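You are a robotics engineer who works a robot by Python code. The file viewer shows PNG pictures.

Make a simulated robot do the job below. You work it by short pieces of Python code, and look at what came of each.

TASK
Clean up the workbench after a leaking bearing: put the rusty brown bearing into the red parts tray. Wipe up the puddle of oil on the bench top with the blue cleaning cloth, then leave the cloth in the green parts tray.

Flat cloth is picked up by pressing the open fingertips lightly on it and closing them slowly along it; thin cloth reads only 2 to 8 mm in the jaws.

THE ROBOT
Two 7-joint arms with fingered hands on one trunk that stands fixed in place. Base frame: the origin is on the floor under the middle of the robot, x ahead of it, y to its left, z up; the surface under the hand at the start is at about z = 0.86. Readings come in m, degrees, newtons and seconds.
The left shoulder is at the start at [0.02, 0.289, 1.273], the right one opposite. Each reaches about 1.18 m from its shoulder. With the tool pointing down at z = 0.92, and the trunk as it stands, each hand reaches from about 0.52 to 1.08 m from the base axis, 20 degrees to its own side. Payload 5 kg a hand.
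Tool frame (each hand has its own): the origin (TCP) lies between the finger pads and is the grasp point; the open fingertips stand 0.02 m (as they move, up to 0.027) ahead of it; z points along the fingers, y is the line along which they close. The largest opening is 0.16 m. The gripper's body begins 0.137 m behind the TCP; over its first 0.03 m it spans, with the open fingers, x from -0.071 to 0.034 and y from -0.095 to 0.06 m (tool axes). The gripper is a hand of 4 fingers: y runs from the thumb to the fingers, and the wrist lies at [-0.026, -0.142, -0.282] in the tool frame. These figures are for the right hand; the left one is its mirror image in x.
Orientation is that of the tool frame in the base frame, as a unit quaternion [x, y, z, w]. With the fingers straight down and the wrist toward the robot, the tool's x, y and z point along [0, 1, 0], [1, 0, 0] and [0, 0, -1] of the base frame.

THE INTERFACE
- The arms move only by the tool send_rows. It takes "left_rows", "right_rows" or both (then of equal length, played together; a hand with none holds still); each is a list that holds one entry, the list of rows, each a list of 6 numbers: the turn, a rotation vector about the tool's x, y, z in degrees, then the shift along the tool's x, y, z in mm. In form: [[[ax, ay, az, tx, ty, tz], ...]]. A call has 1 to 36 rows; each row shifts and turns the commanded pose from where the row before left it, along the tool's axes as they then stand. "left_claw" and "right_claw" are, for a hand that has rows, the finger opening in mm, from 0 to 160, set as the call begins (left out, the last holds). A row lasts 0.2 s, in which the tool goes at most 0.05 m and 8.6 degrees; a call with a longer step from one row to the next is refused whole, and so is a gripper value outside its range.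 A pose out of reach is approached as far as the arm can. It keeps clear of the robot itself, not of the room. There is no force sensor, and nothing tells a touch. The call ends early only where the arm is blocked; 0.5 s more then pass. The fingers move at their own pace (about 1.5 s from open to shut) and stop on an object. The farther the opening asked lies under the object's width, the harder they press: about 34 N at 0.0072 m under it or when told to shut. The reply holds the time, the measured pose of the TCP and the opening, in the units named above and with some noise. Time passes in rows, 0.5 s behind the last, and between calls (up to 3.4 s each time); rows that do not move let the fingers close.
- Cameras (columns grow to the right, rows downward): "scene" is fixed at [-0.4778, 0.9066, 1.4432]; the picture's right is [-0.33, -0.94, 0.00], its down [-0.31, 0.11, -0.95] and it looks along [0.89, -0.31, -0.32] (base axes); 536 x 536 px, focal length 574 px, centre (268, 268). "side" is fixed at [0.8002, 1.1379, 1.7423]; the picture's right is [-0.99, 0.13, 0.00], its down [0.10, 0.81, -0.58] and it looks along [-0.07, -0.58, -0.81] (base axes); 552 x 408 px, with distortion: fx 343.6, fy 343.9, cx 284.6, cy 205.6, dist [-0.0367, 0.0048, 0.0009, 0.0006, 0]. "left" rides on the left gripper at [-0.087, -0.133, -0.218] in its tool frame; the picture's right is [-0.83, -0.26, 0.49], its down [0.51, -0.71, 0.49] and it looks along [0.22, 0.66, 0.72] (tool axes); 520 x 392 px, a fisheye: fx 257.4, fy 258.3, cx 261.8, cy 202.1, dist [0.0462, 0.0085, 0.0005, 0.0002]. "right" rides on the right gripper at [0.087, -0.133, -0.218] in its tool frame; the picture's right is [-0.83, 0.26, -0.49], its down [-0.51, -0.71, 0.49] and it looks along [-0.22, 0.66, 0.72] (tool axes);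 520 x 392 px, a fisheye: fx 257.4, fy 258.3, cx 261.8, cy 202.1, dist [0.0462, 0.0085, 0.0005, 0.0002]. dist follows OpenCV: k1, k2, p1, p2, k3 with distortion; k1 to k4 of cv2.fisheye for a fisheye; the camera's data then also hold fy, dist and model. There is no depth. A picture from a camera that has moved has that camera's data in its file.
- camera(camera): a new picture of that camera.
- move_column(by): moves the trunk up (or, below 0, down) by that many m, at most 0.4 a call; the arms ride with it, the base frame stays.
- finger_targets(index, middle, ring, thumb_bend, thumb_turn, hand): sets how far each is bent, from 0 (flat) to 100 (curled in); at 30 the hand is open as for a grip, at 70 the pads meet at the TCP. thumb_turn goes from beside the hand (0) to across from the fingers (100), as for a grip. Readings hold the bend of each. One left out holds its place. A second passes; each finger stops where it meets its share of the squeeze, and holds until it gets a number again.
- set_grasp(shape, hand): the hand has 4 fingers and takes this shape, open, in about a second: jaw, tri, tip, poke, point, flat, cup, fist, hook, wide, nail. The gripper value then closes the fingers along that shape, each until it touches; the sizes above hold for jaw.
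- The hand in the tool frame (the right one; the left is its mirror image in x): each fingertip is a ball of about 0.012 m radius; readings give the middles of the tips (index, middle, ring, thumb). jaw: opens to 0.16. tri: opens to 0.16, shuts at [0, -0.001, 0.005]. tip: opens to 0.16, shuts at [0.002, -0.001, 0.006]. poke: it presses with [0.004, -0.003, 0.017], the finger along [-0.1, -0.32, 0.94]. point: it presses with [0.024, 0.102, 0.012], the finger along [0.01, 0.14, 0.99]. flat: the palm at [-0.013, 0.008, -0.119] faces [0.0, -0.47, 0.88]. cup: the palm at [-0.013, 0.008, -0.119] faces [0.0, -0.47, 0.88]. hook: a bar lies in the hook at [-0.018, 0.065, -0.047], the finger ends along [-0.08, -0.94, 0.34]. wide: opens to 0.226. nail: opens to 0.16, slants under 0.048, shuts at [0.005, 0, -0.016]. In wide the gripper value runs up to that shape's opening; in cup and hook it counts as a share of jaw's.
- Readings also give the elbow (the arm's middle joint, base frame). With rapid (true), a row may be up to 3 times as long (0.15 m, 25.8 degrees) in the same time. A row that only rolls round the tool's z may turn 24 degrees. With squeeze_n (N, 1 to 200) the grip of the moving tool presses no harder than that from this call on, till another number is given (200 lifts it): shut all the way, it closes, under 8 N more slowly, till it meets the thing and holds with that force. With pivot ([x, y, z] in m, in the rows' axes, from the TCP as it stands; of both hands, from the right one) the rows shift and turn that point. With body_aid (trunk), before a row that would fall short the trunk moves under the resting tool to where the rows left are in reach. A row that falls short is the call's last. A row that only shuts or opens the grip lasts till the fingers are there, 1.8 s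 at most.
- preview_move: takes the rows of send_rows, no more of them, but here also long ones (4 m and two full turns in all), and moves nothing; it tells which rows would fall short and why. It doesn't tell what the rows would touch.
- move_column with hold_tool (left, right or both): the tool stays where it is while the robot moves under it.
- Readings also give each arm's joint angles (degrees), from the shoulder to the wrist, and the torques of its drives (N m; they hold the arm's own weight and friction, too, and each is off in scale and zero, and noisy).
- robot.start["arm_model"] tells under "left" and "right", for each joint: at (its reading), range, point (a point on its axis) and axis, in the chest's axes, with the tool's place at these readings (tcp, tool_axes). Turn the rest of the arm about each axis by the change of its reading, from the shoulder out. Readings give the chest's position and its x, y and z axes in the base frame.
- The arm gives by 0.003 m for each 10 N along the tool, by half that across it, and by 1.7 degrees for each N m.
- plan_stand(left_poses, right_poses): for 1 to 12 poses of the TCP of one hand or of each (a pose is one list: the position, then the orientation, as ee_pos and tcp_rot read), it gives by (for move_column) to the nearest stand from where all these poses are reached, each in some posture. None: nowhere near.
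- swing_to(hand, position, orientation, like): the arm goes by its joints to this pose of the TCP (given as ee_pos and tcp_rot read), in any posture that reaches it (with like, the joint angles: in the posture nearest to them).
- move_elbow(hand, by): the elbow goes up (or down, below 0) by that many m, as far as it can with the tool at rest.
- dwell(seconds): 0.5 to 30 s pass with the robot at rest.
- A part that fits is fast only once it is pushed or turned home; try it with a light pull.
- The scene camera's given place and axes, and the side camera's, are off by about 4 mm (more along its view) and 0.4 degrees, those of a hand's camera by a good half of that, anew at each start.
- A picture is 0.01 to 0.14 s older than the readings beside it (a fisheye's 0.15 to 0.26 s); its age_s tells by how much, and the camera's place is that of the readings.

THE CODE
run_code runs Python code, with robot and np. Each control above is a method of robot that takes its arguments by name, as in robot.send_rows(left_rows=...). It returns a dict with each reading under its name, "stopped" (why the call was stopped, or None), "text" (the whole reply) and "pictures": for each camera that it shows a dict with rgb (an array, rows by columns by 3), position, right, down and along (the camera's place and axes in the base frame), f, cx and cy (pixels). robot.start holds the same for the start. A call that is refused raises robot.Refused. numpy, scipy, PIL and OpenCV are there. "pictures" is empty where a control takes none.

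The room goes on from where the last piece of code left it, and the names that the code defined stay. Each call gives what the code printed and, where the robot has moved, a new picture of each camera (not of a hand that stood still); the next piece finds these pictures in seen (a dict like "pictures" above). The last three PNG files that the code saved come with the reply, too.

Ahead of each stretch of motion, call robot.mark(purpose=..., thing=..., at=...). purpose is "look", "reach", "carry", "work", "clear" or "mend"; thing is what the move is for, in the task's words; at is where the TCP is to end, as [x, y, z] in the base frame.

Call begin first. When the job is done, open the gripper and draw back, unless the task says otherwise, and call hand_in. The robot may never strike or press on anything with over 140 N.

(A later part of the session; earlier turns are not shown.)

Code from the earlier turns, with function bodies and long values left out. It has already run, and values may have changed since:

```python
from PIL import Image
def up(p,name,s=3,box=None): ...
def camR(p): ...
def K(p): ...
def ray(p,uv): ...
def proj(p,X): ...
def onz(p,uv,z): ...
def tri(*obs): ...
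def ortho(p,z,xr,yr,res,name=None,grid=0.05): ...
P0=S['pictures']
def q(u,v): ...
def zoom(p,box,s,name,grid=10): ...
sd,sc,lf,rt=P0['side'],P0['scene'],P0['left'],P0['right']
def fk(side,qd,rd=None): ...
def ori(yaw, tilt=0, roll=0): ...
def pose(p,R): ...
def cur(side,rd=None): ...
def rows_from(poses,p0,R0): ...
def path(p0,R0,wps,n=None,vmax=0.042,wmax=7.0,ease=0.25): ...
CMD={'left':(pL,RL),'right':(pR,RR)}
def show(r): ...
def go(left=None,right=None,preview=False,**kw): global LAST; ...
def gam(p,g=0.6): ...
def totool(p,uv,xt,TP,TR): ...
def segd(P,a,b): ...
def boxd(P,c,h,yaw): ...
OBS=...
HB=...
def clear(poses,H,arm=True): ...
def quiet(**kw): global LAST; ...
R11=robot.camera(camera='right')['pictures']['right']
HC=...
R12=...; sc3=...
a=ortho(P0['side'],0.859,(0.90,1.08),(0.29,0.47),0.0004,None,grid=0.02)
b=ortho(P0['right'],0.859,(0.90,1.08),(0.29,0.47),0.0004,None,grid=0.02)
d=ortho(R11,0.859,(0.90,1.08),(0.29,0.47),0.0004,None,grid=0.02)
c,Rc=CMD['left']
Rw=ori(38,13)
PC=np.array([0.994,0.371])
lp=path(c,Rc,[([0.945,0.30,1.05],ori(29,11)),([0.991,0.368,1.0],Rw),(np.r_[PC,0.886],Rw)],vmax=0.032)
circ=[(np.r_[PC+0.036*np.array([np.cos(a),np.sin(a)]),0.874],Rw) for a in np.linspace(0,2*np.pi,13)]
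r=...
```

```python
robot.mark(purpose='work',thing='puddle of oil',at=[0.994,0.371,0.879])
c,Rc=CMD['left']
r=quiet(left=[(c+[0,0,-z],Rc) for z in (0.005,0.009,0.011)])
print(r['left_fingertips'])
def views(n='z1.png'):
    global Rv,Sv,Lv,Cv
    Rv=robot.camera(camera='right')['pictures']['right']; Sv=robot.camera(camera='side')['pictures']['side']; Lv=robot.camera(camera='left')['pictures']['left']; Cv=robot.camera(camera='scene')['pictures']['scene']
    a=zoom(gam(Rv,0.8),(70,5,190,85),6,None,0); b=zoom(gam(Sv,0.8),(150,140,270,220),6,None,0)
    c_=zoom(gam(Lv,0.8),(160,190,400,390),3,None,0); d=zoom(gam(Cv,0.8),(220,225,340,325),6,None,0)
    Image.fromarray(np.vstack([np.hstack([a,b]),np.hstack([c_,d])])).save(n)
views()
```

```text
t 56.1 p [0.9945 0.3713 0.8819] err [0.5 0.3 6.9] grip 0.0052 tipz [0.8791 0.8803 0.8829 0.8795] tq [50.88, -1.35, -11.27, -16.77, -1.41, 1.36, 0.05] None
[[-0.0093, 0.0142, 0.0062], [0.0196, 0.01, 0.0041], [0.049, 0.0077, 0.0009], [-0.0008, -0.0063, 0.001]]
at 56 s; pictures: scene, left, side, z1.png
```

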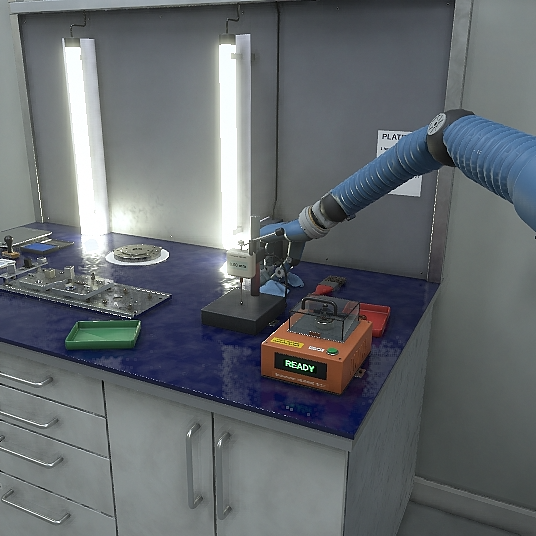

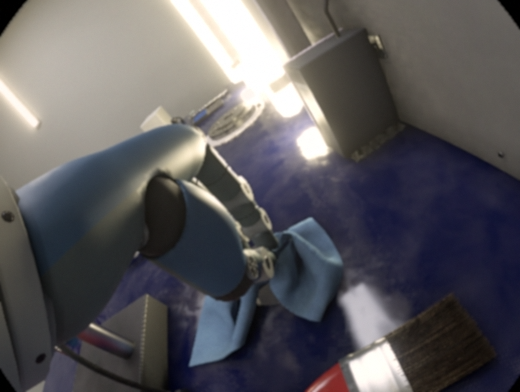

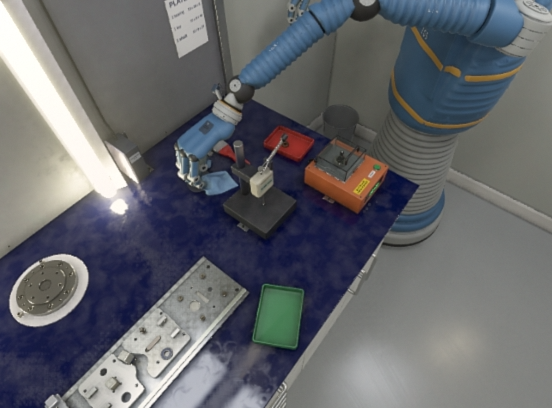

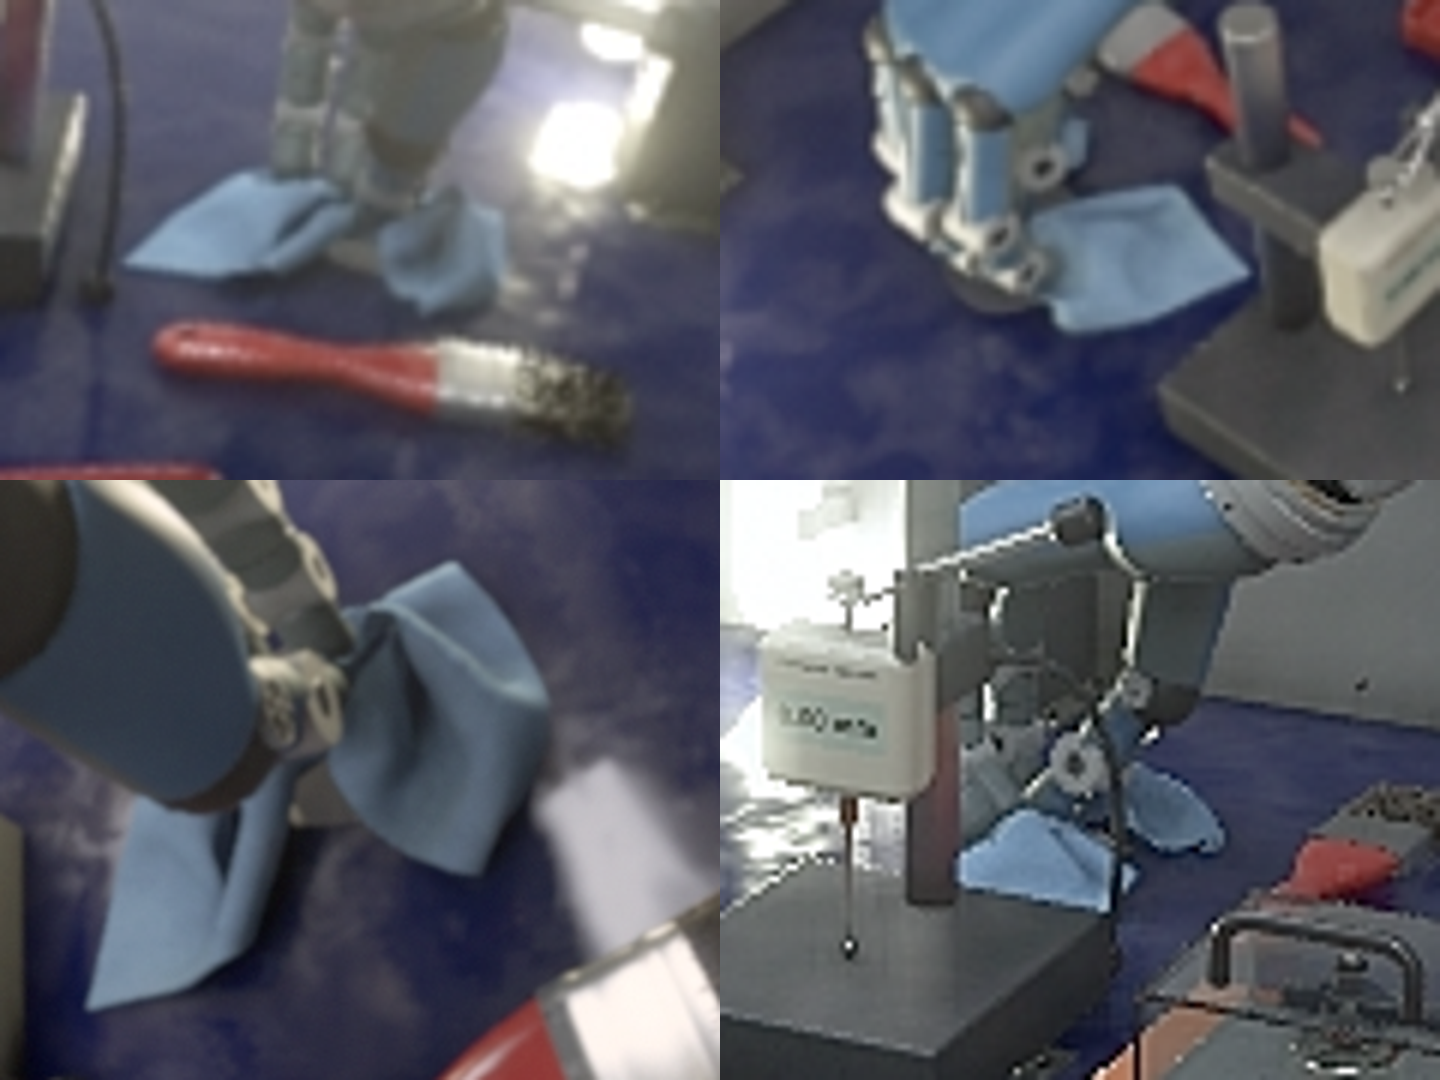

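```python
c,Rc=CMD['left']
n=32
t=np.arange(1,n+1)/n
rad=0.035*np.minimum(1,np.sin(np.minimum(t/0.2,1)*np.pi/2))
ang=np.radians(-60)+2*np.pi*2.2*(t-0.04*np.sin(2*np.pi*t)/1.0)
lp=[(np.array([PC[0]+r_*np.cos(a_),PC[1]+r_*np.sin(a_),c[2]-0.001*min(1,tt*5)]),Rc) for r_,a_,tt in zip(rad,ang,t)]
print(np.round([np.linalg.norm(lp[i+1][0]-lp[i][0])*1000 for i in range(len(lp)-1)],0), lp[-1][0]); clear(lp,HC)
robot.mark(purpose='work',thing='puddle of oil',at=list(map(float,lp[-1][0])))
r=go(left=lp,preview=True)
if 'short' not in r['text']:
    r=quiet(left=lp); print(r['left_fingertips']); views()
```

```text
[ 9. 10. 11. 12. 13. 14. 15. 15. 16. 17. 17. 18. 18. 19. 19. 19. 19. 18. 18. 17. 17. 16. 15. 15. 14. 13. 13. 12. 12. 11. 11.] [1.0282 0.3783 0.874 ]
{'column': (0.056, 20, 4), 'bracket': (0.046, 20, 4), 'cable': (0.025, 8, 4), 'gbase': (0.065, 8, 13), 'lampbox': (0.062, 28, 16)}
every row is in reach
left fingertips at the last pose, as now bent (base frame): [[1.046, 0.38, 0.875], [1.024, 0.4, 0.876], [1.003, 0.422, 0.879], [1.023, 0.373, 0.875]]
t 63.1 p [1.0299 0.3768 0.8804] err [ 1.7 -1.5  6.4] grip 0.0052 tipz [0.8776 0.8787 0.8812 0.878 ] tq [51.53, 1.12, -9.83, -16.28, -2.14, 1.05, -0.15] None
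[[-0.0093, 0.0142, 0.0062], [0.0196, 0.01, 0.0041], [0.049, 0.0077, 0.0009], [-0.0008, -0.0063, 0.001]]
at 63 s; pictures: scene, left, side, z1.png
```

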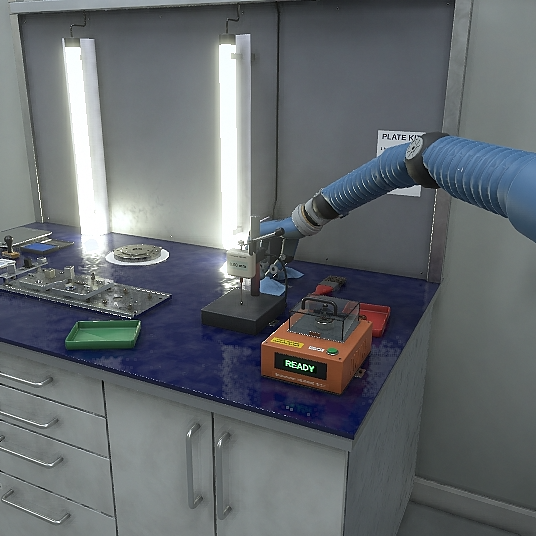

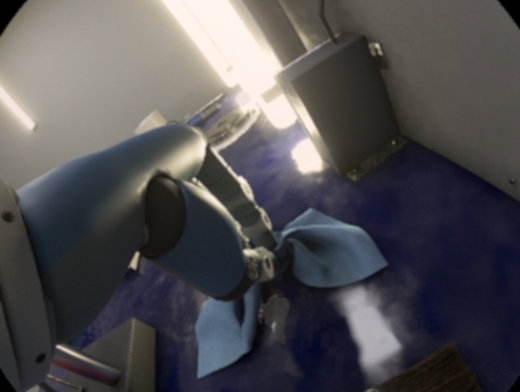

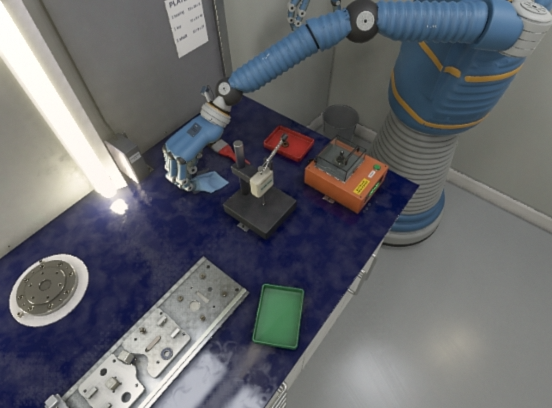

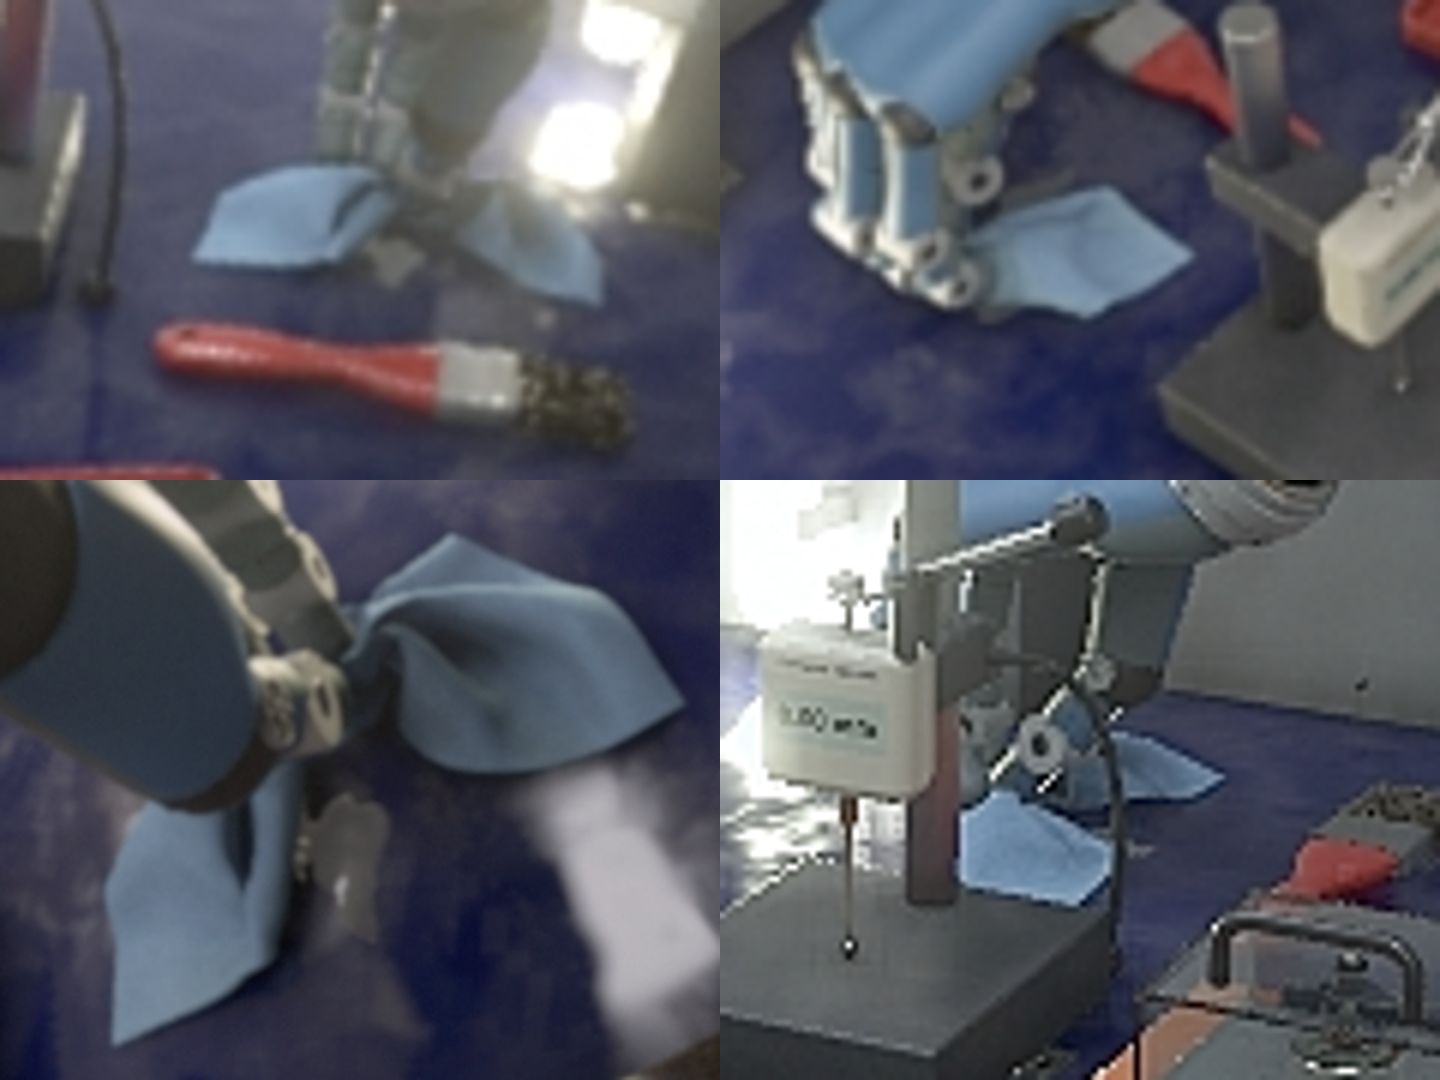

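```python
def avg(cam,n=4):
    ps=[robot.camera(camera=cam)['pictures'][cam] for _ in range(n)]
    return {**ps[-1],'rgb':np.mean([p['rgb'] for p in ps],axis=0).astype(np.uint8)}
def maps(name='z1.png',xr=(0.88,1.10),yr=(0.27,0.49)):
    global Rv,Sv,Lv
    Lv,Sv,Rv=avg('left'),avg('side'),avg('right')
    ims=[ortho(gam(p,0.7),0.859,xr,yr,0.0004,None,grid=0.02) for p in (Lv,Sv,Rv)]
    Image.fromarray(np.hstack(ims)).save(name)
maps()
zoom(gam(Lv,0.6),(200,220,360,390),7,'z2.png',0)
```

```text
at 63 s; pictures: z1.png, z2.png
```

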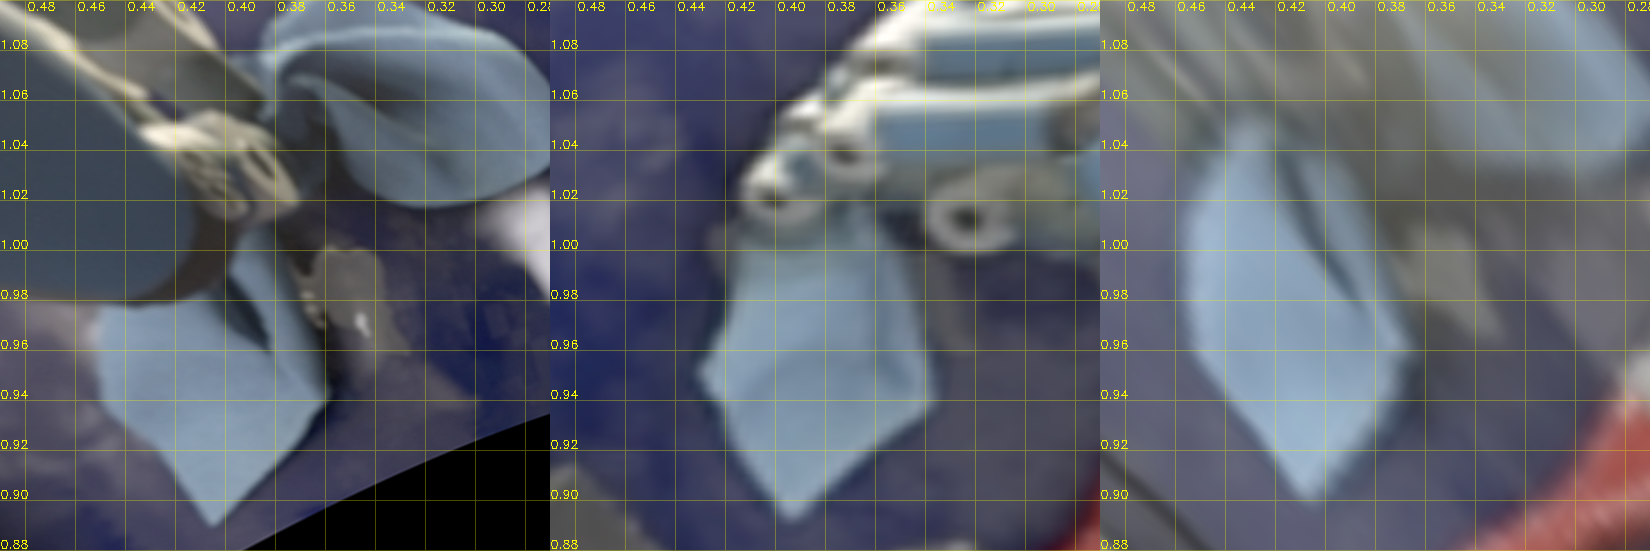

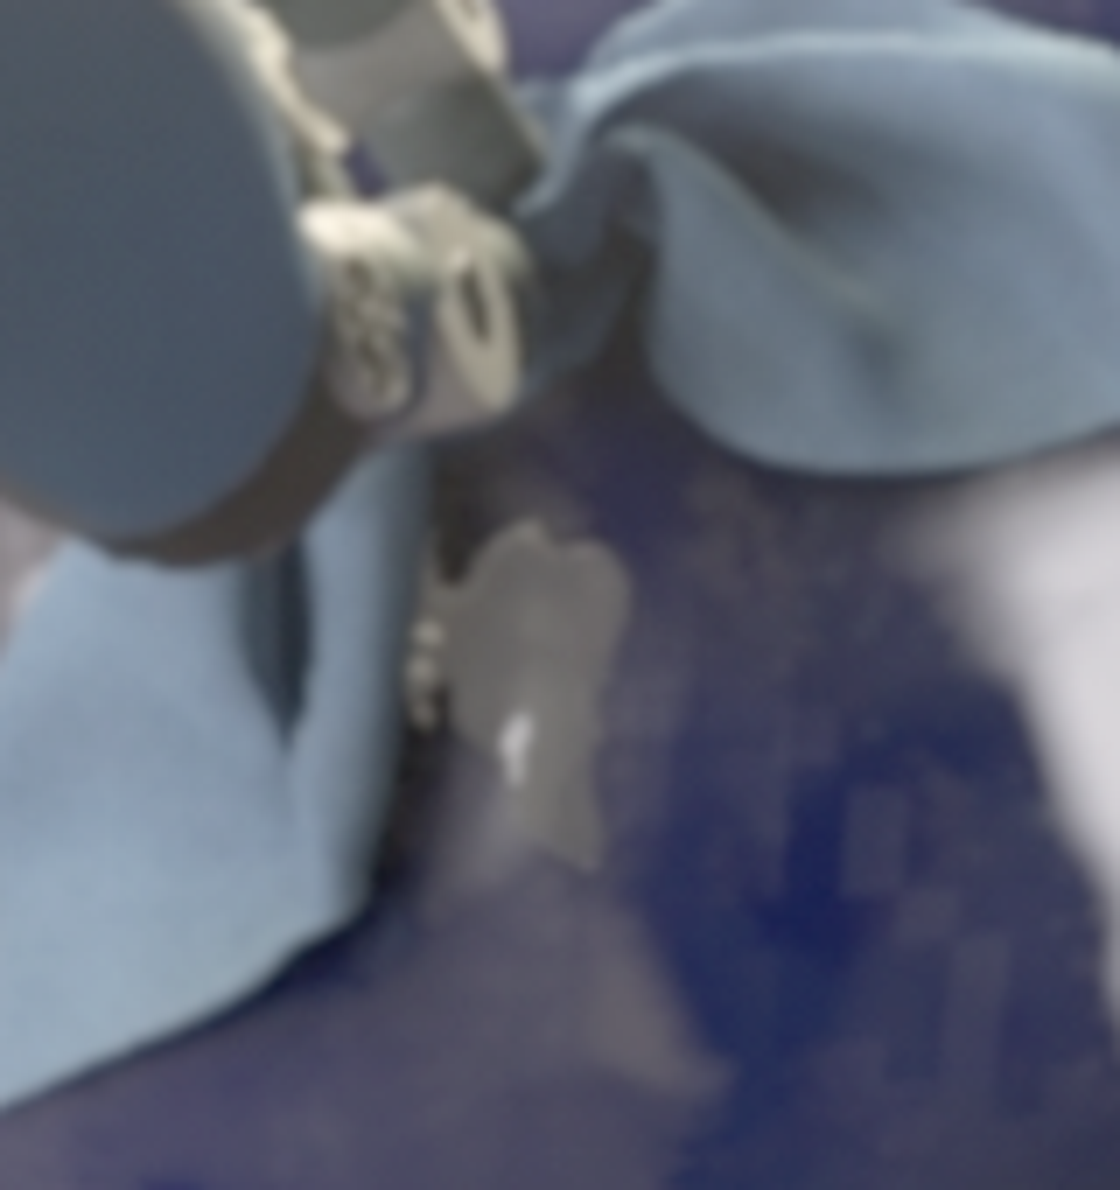

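```python
c,Rc=CMD['left']
ux=np.array([-np.sin(np.radians(38)),np.cos(np.radians(38))]); uy=np.array([np.cos(np.radians(38)),np.sin(np.radians(38))])
PU=np.array([0.992,0.383])
def sl2(s,l,z): return np.r_[PU+s*ux+l*uy,z]
z=0.873
lp=[(sl2(-0.034,0.029,0.874),Rc),(sl2(-0.046,0.029,0.8735),Rc),(sl2(-0.054,0.024,z),Rc)]
N=42
for i in range(1,N+1):
    t=i/N; s=-0.054+0.086*t
    A=0.030+0.018*np.sin(np.pi*min(1,t*1.05))
    lp.append((sl2(s,-0.006+0.006*t+A*np.cos(np.pi*i/6),z),Rc))
print(np.round([np.linalg.norm(lp[i+1][0]-lp[i][0])*1000 for i in range(len(lp)-1)],0), lp[-1][0]); clear(lp,HC)
r=go(left=lp[:33],preview=True)
r=go(left=lp[33:],preview=True)
print(np.array([l[0] for l in lp])[2::6])
```

```text
[12.  9.  3. 11. 16. 18. 14.  6.  5. 14. 21. 22. 17.  7.  6. 16. 23. 24. 18.  7.  7. 18. 24. 24. 18.  6.  7. 17. 23. 22. 16.  5.  7. 16. 21. 19. 13.
  4.  6. 13. 16. 15. 11.  4.] [0.9487 0.3897 0.873 ]
{'column': (0.054, 44, 6), 'bracket': (0.043, 42, 4), 'cable': (0.015, 44, 4), 'gbase': (0.055, 44, 13), 'lampbox': (0.05, 2, 16)}
every row is in reach
left fingertips at the last pose, as now bent (base frame): [[0.971, 0.362, 0.875], [0.949, 0.382, 0.875], [0.929, 0.404, 0.878], [0.948, 0.355, 0.874]]
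every row is in reach
left fingertips at the last pose, as now bent (base frame): [[0.967, 0.391, 0.874], [0.945, 0.411, 0.875], [0.924, 0.433, 0.878], [0.943, 0.384, 0.874]]
[[1.0442 0.3552 0.873 ]
 [0.9835 0.3235 0.873 ]
 [1.0419 0.3846 0.873 ]
 [0.9622 0.338  0.873 ]
 [1.0301 0.4066 0.873 ]
 [0.9524 0.3615 0.873 ]
 [1.0072 0.4199 0.873 ]
 [0.9487 0.3897 0.873 ]]
at 63 s; pictures: scene, side
```

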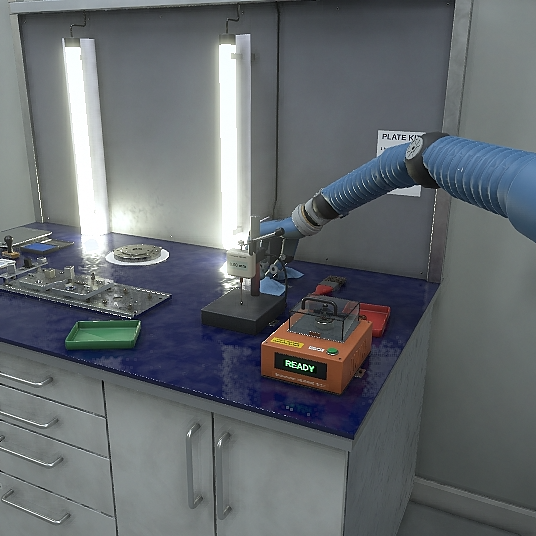

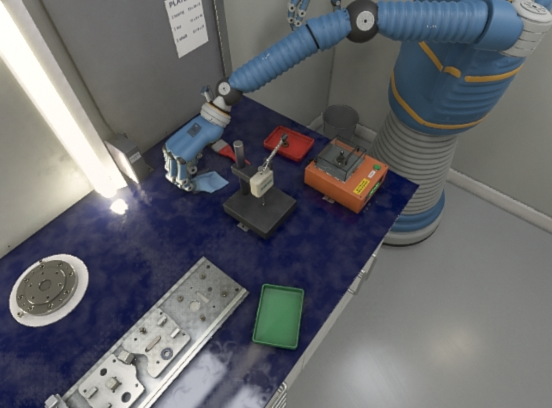

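```python
LP=lp
robot.mark(purpose='work',thing='puddle of oil',at=list(map(float,LP[26][0])))
r=quiet(left=LP[:27]); print(r['left_fingertips'])
maps(); views('z2.png')
```

```text
t 69.0 p [1.0302 0.4062 0.8812] err [ 0.1 -0.4  8.2] grip 0.0051 tipz [0.8784 0.8795 0.8821 0.8788] tq [53.6, -0.22, -9.2, -18.88, -2.13, 1.6, -0.05] None
[[-0.0093, 0.0142, 0.0062], [0.0196, 0.01, 0.0041], [0.049, 0.0077, 0.0009], [-0.0008, -0.0063, 0.001]]
at 69 s; pictures: scene, left, side, z1.png, z2.png
```

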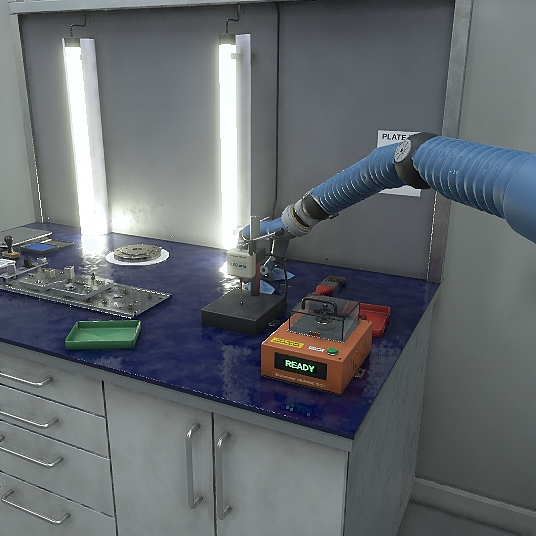

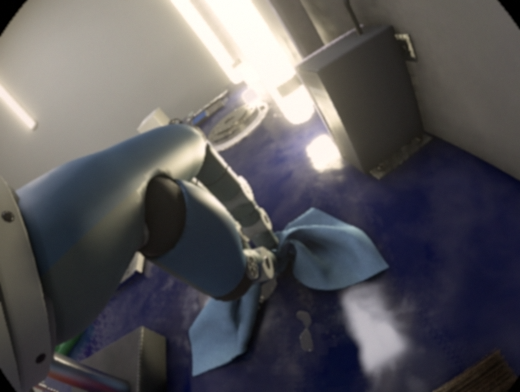

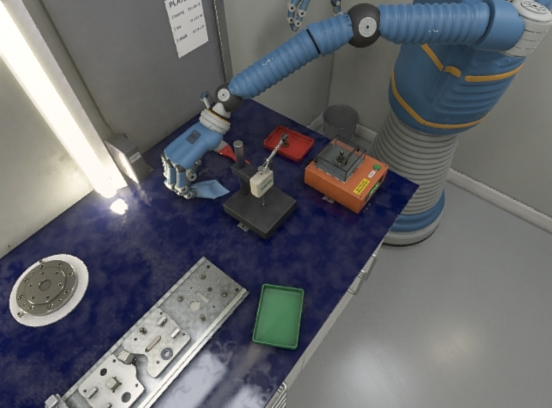

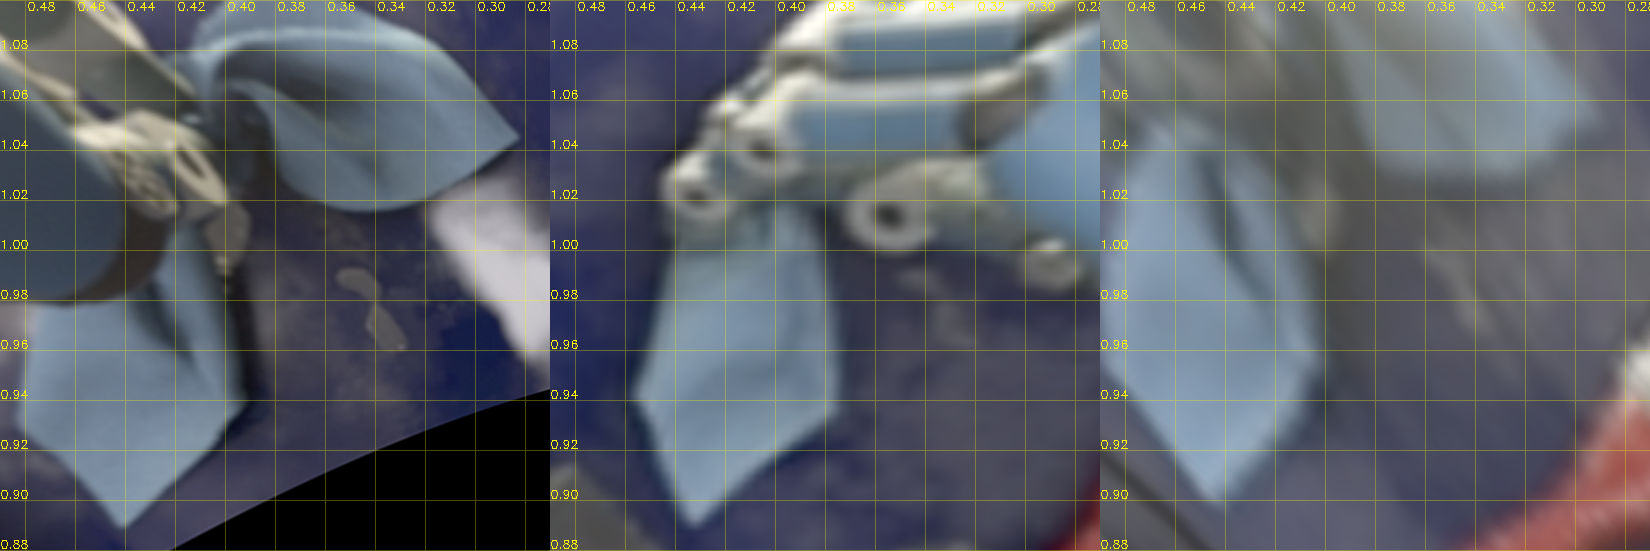

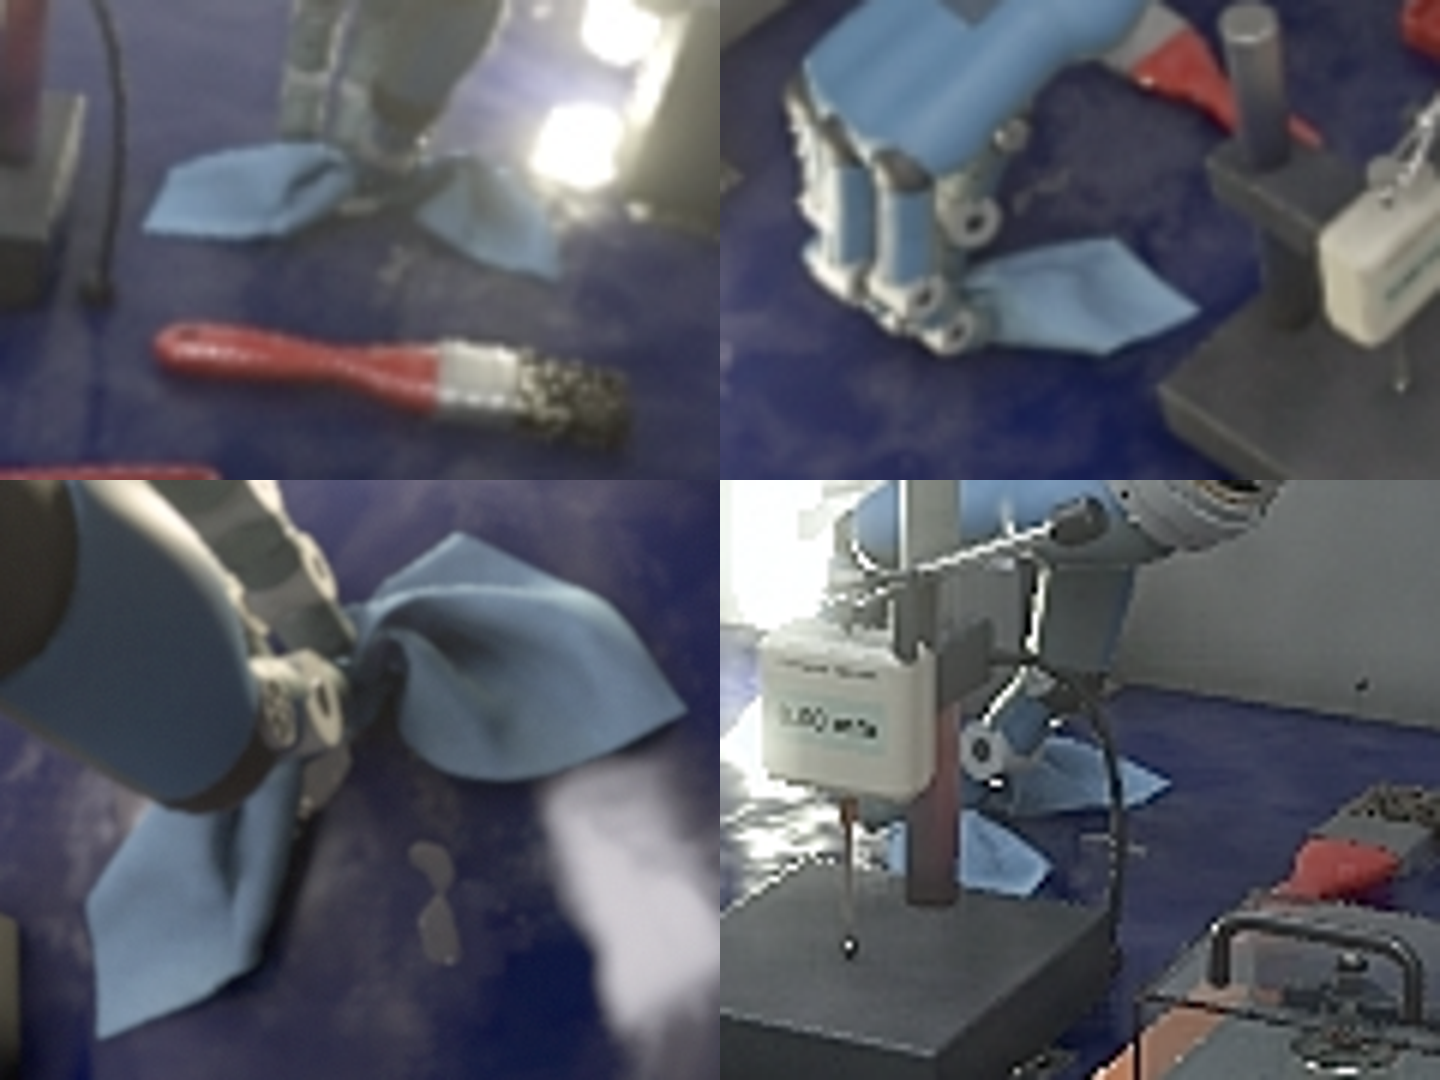

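```python
robot.mark(purpose='work',thing='puddle of oil',at=list(map(float,LP[-1][0])))
r=quiet(left=LP[27:]); print(r['left_fingertips'])
maps(); views('z2.png')
```

```text
t 73.1 p [0.9512 0.3881 0.8813] err [ 2.5 -1.6  8.3] grip 0.0051 tipz [0.8787 0.8797 0.8822 0.8788] tq [47.68, -0.17, -12.52, -11.92, -0.93, 0.37, -0.26] None
[[-0.0093, 0.0142, 0.0062], [0.0196, 0.01, 0.0041], [0.049, 0.0077, 0.0009], [-0.0008, -0.0063, 0.001]]
at 73 s; pictures: scene, left, side, z1.png, z2.png
```

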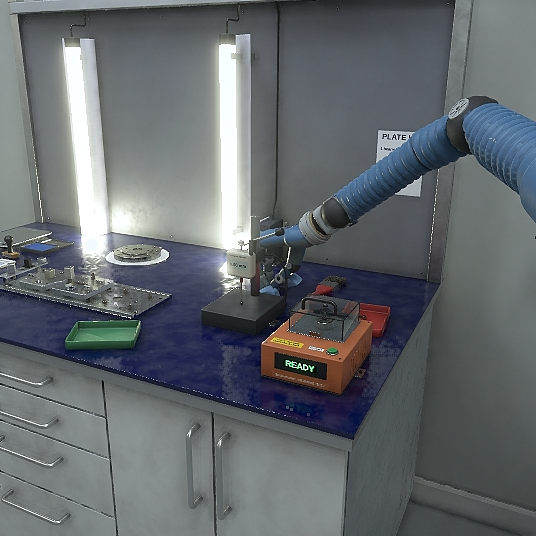

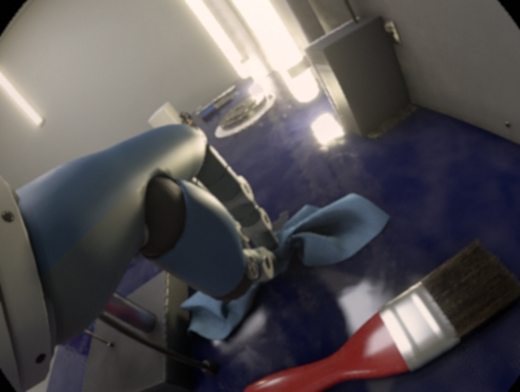

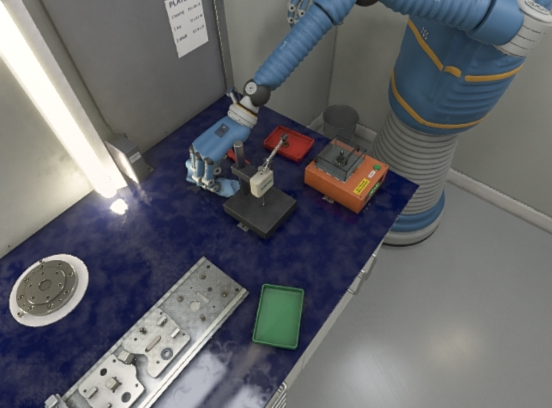

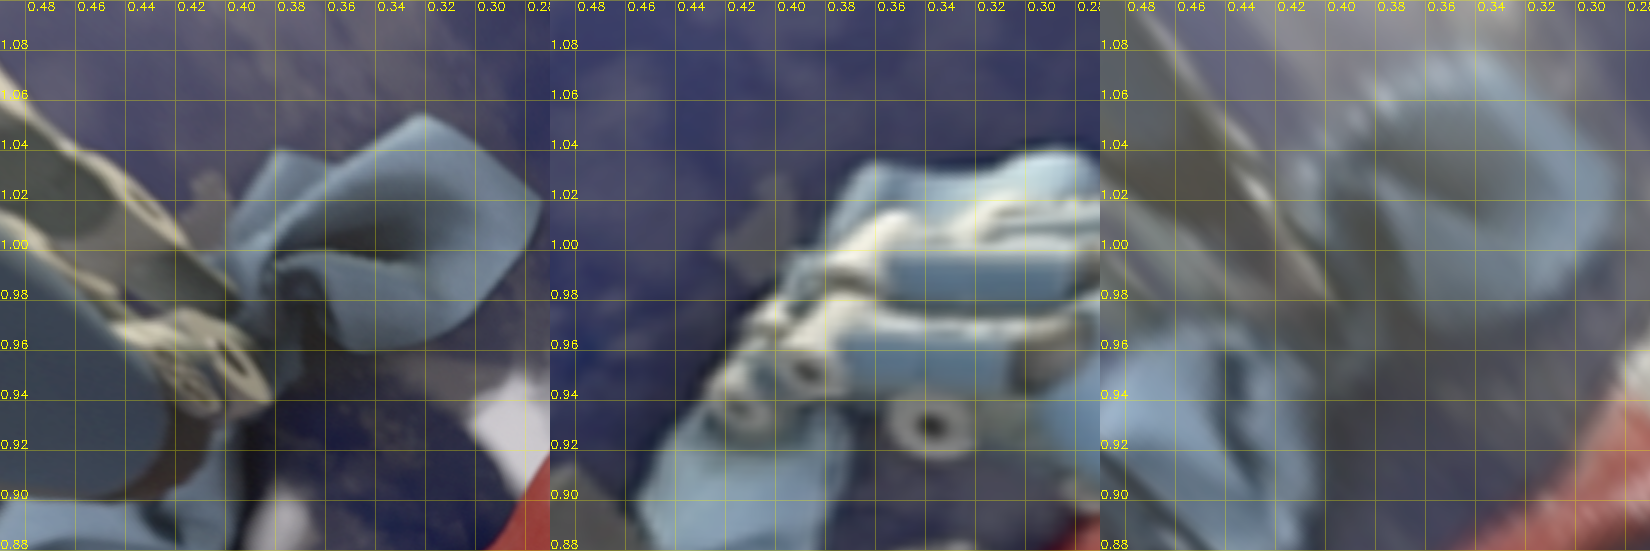

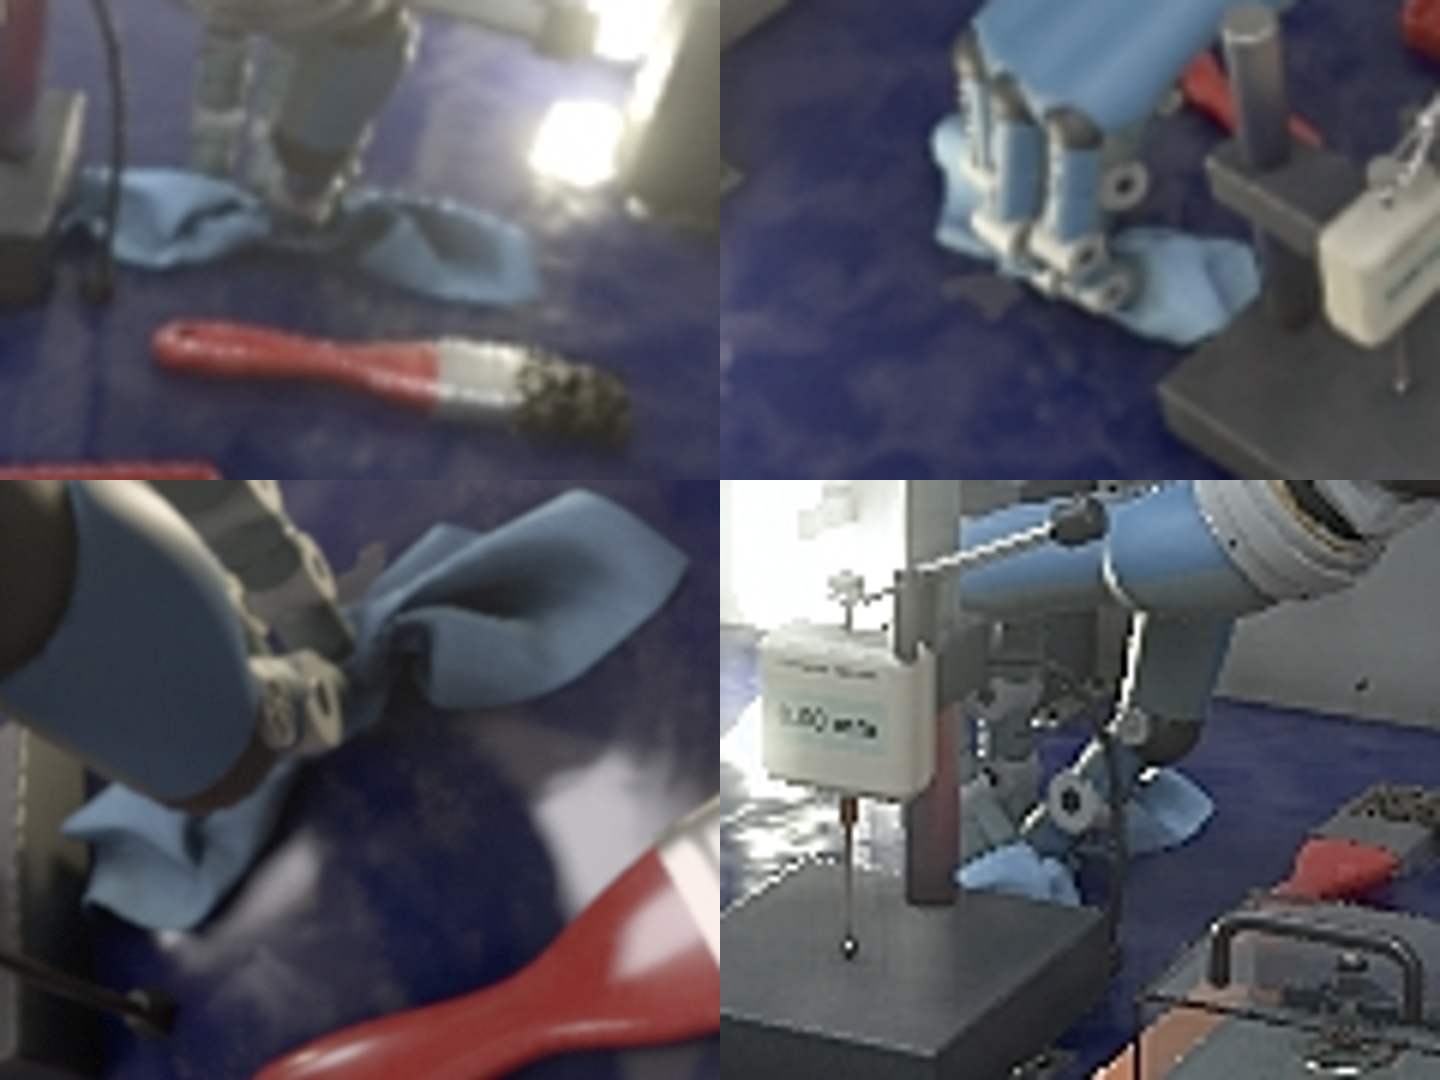

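```python
zoom(gam(Lv,0.8),(240,0,440,170),6,'z1.png',10)
zoom(gam(Sv,0.9),(80,120,180,220),10,'z2.png',10)
```

```text
at 73 s; pictures: z1.png, z2.png
```

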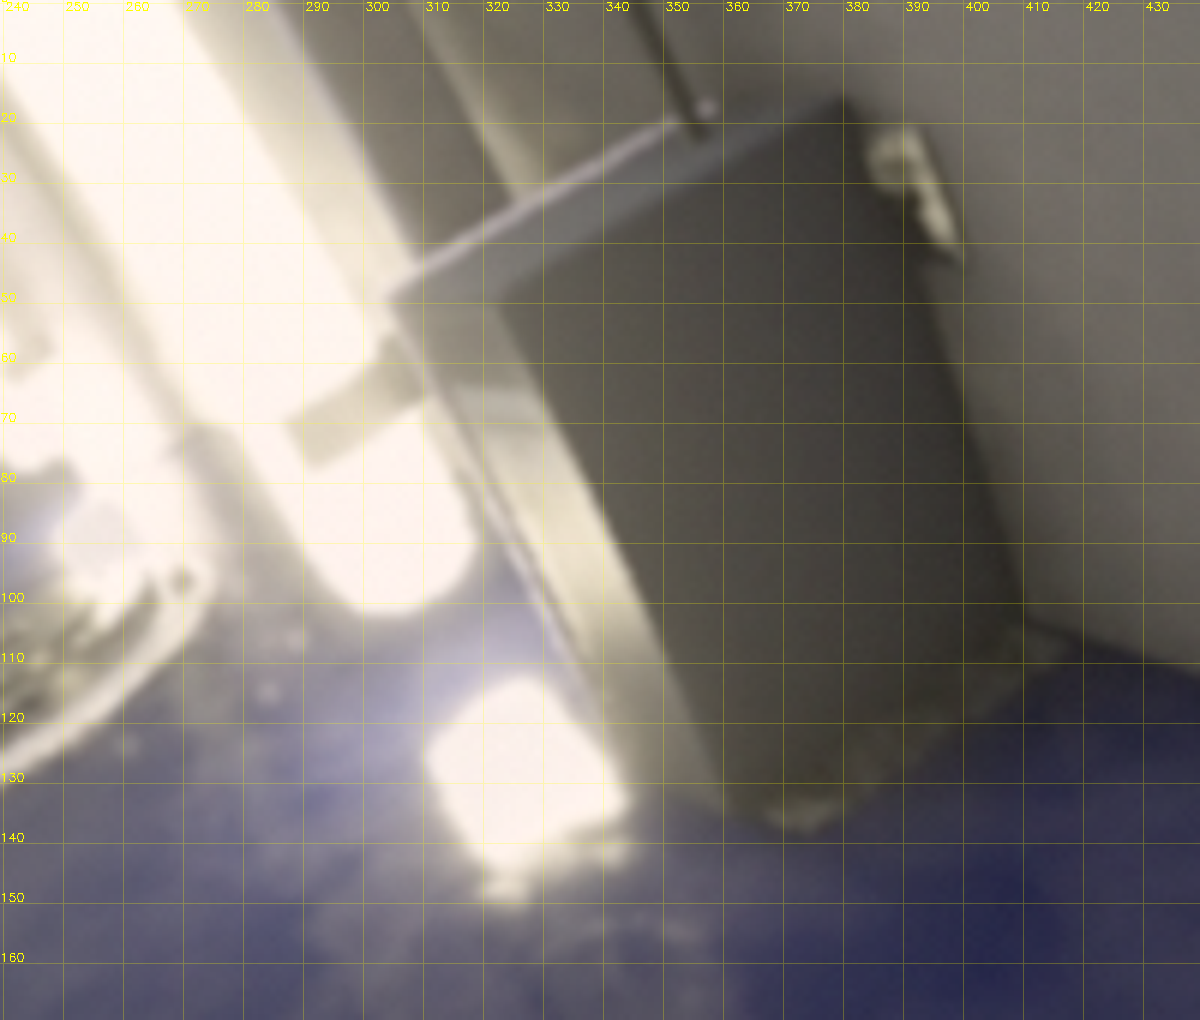

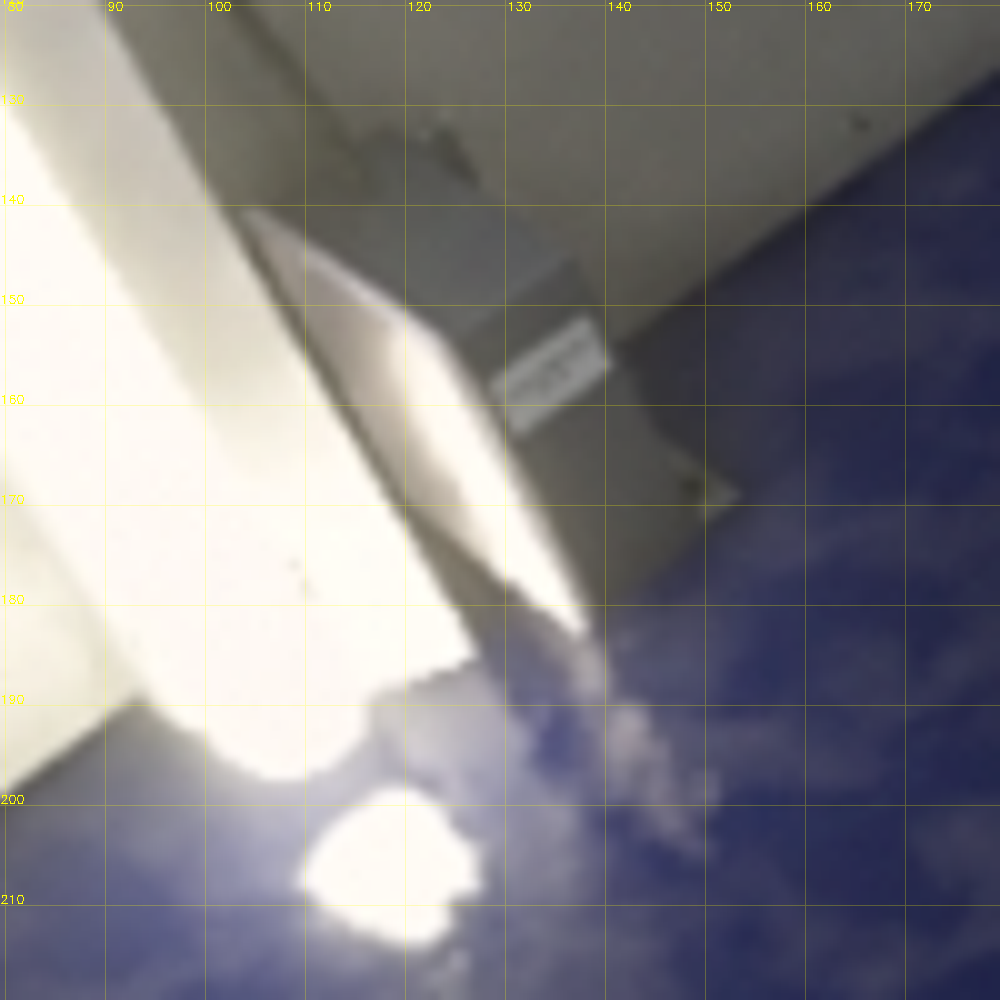

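```python
print(tri((Lv,(304,49)),(Sv,(124,154))),tri((Lv,(322,49)),(Sv,(137,145.5))))
print(onz(Sv,(138,183),0.859),onz(Sv,(149.5,172),0.859),onz(Lv,(361,134),0.859),onz(Lv,(374,138),0.859))
print('tube',tri((Lv,(303,95)),(Sv,(106,191))))
```

```text
(array([1.1878, 0.3592, 0.9968]), [array([ 0.1, -0.4]), array([0.1, 0.1])]) (array([1.1545, 0.3241, 0.9945]), [array([-0. ,  0.2]), array([-0. , -0.1])])
[1.1931 0.3581 0.859 ] [1.1594 0.3137 0.859 ] [1.1684 0.3304 0.859 ] [1.153  0.3087 0.859 ]
tube (array([1.2587, 0.4322, 0.9128]), [array([ 0.8, -3.7]), array([1.7, 1.6])])
at 73 s; pictures: none, as the robot has not moved
```

```python
OBS['lampbox']=lambda P:boxd(P,(1.205,0.307,0.928),(0.028,0.05,0.07),45)
OBS['tube']=lambda P:segd(P,(1.26,0.43,0.88),(1.26,0.43,1.6))-0.035
c,Rc=CMD['left']
Rf=ori(27,22); z=0.8735
lp=path(c,Rc,[([1.01,0.385,z],ori(33,17)),([1.06,0.378,z],Rf),([1.066,0.40,z],Rf),([1.05,0.405,z],Rf),([1.058,0.365,z],Rf),([1.055,0.325,z],Rf)],n=28,ease=0.12)
print(np.round([np.linalg.norm(lp[i+1][0]-lp[i][0])*1000 for i in range(len(lp)-1)],0)); clear(lp,HC)
robot.mark(purpose='work',thing='puddle of oil',at=list(map(float,lp[-1][0])))
r=go(left=lp,preview=True)
if 'short' not in r['text']:
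    r=quiet(left=lp); print(r['left_fingertips'],r['left_joint angles'])
    maps(); views('z2.png')
```

```text
[ 4.  8.  9. 10. 10. 10. 10. 10.  9.  9.  9.  9.  8.  9.  9.  9.  7. 10. 10. 10.  9. 10. 10.  9.  8.  4.  1.]
{'column': (0.054, 0, 6), 'lever': (0.078, 16, 19), 'bracket': (0.043, 0, 4), 'cable': (0.016, 0, 4), 'gbase': (0.055, 0, 13), 'lampbox': (0.045, 27, 14)}
every row is in reach
left fingertips at the last pose, as now bent (base frame): [[1.074, 0.322, 0.878], [1.056, 0.345, 0.878], [1.04, 0.371, 0.88], [1.05, 0.32, 0.874]]
t 78.8 p [1.0587 0.324  0.8815] err [ 3.7 -1.   8. ] grip 0.0051 tipz [0.8811 0.8816 0.8837 0.8782] tq [50.05, -3.6, -10.79, -13.81, -0.72, 1.16, -0.02] None
[[-0.0093, 0.0142, 0.0062], [0.0196, 0.01, 0.0041], [0.049, 0.0077, 0.0009], [-0.0008, -0.0063, 0.001]] [92.4, -17.4, -41.5, 42.6, -26.6, -11.8, 82.9]
at 79 s; pictures: scene, left, side, z1.png, z2.png
```

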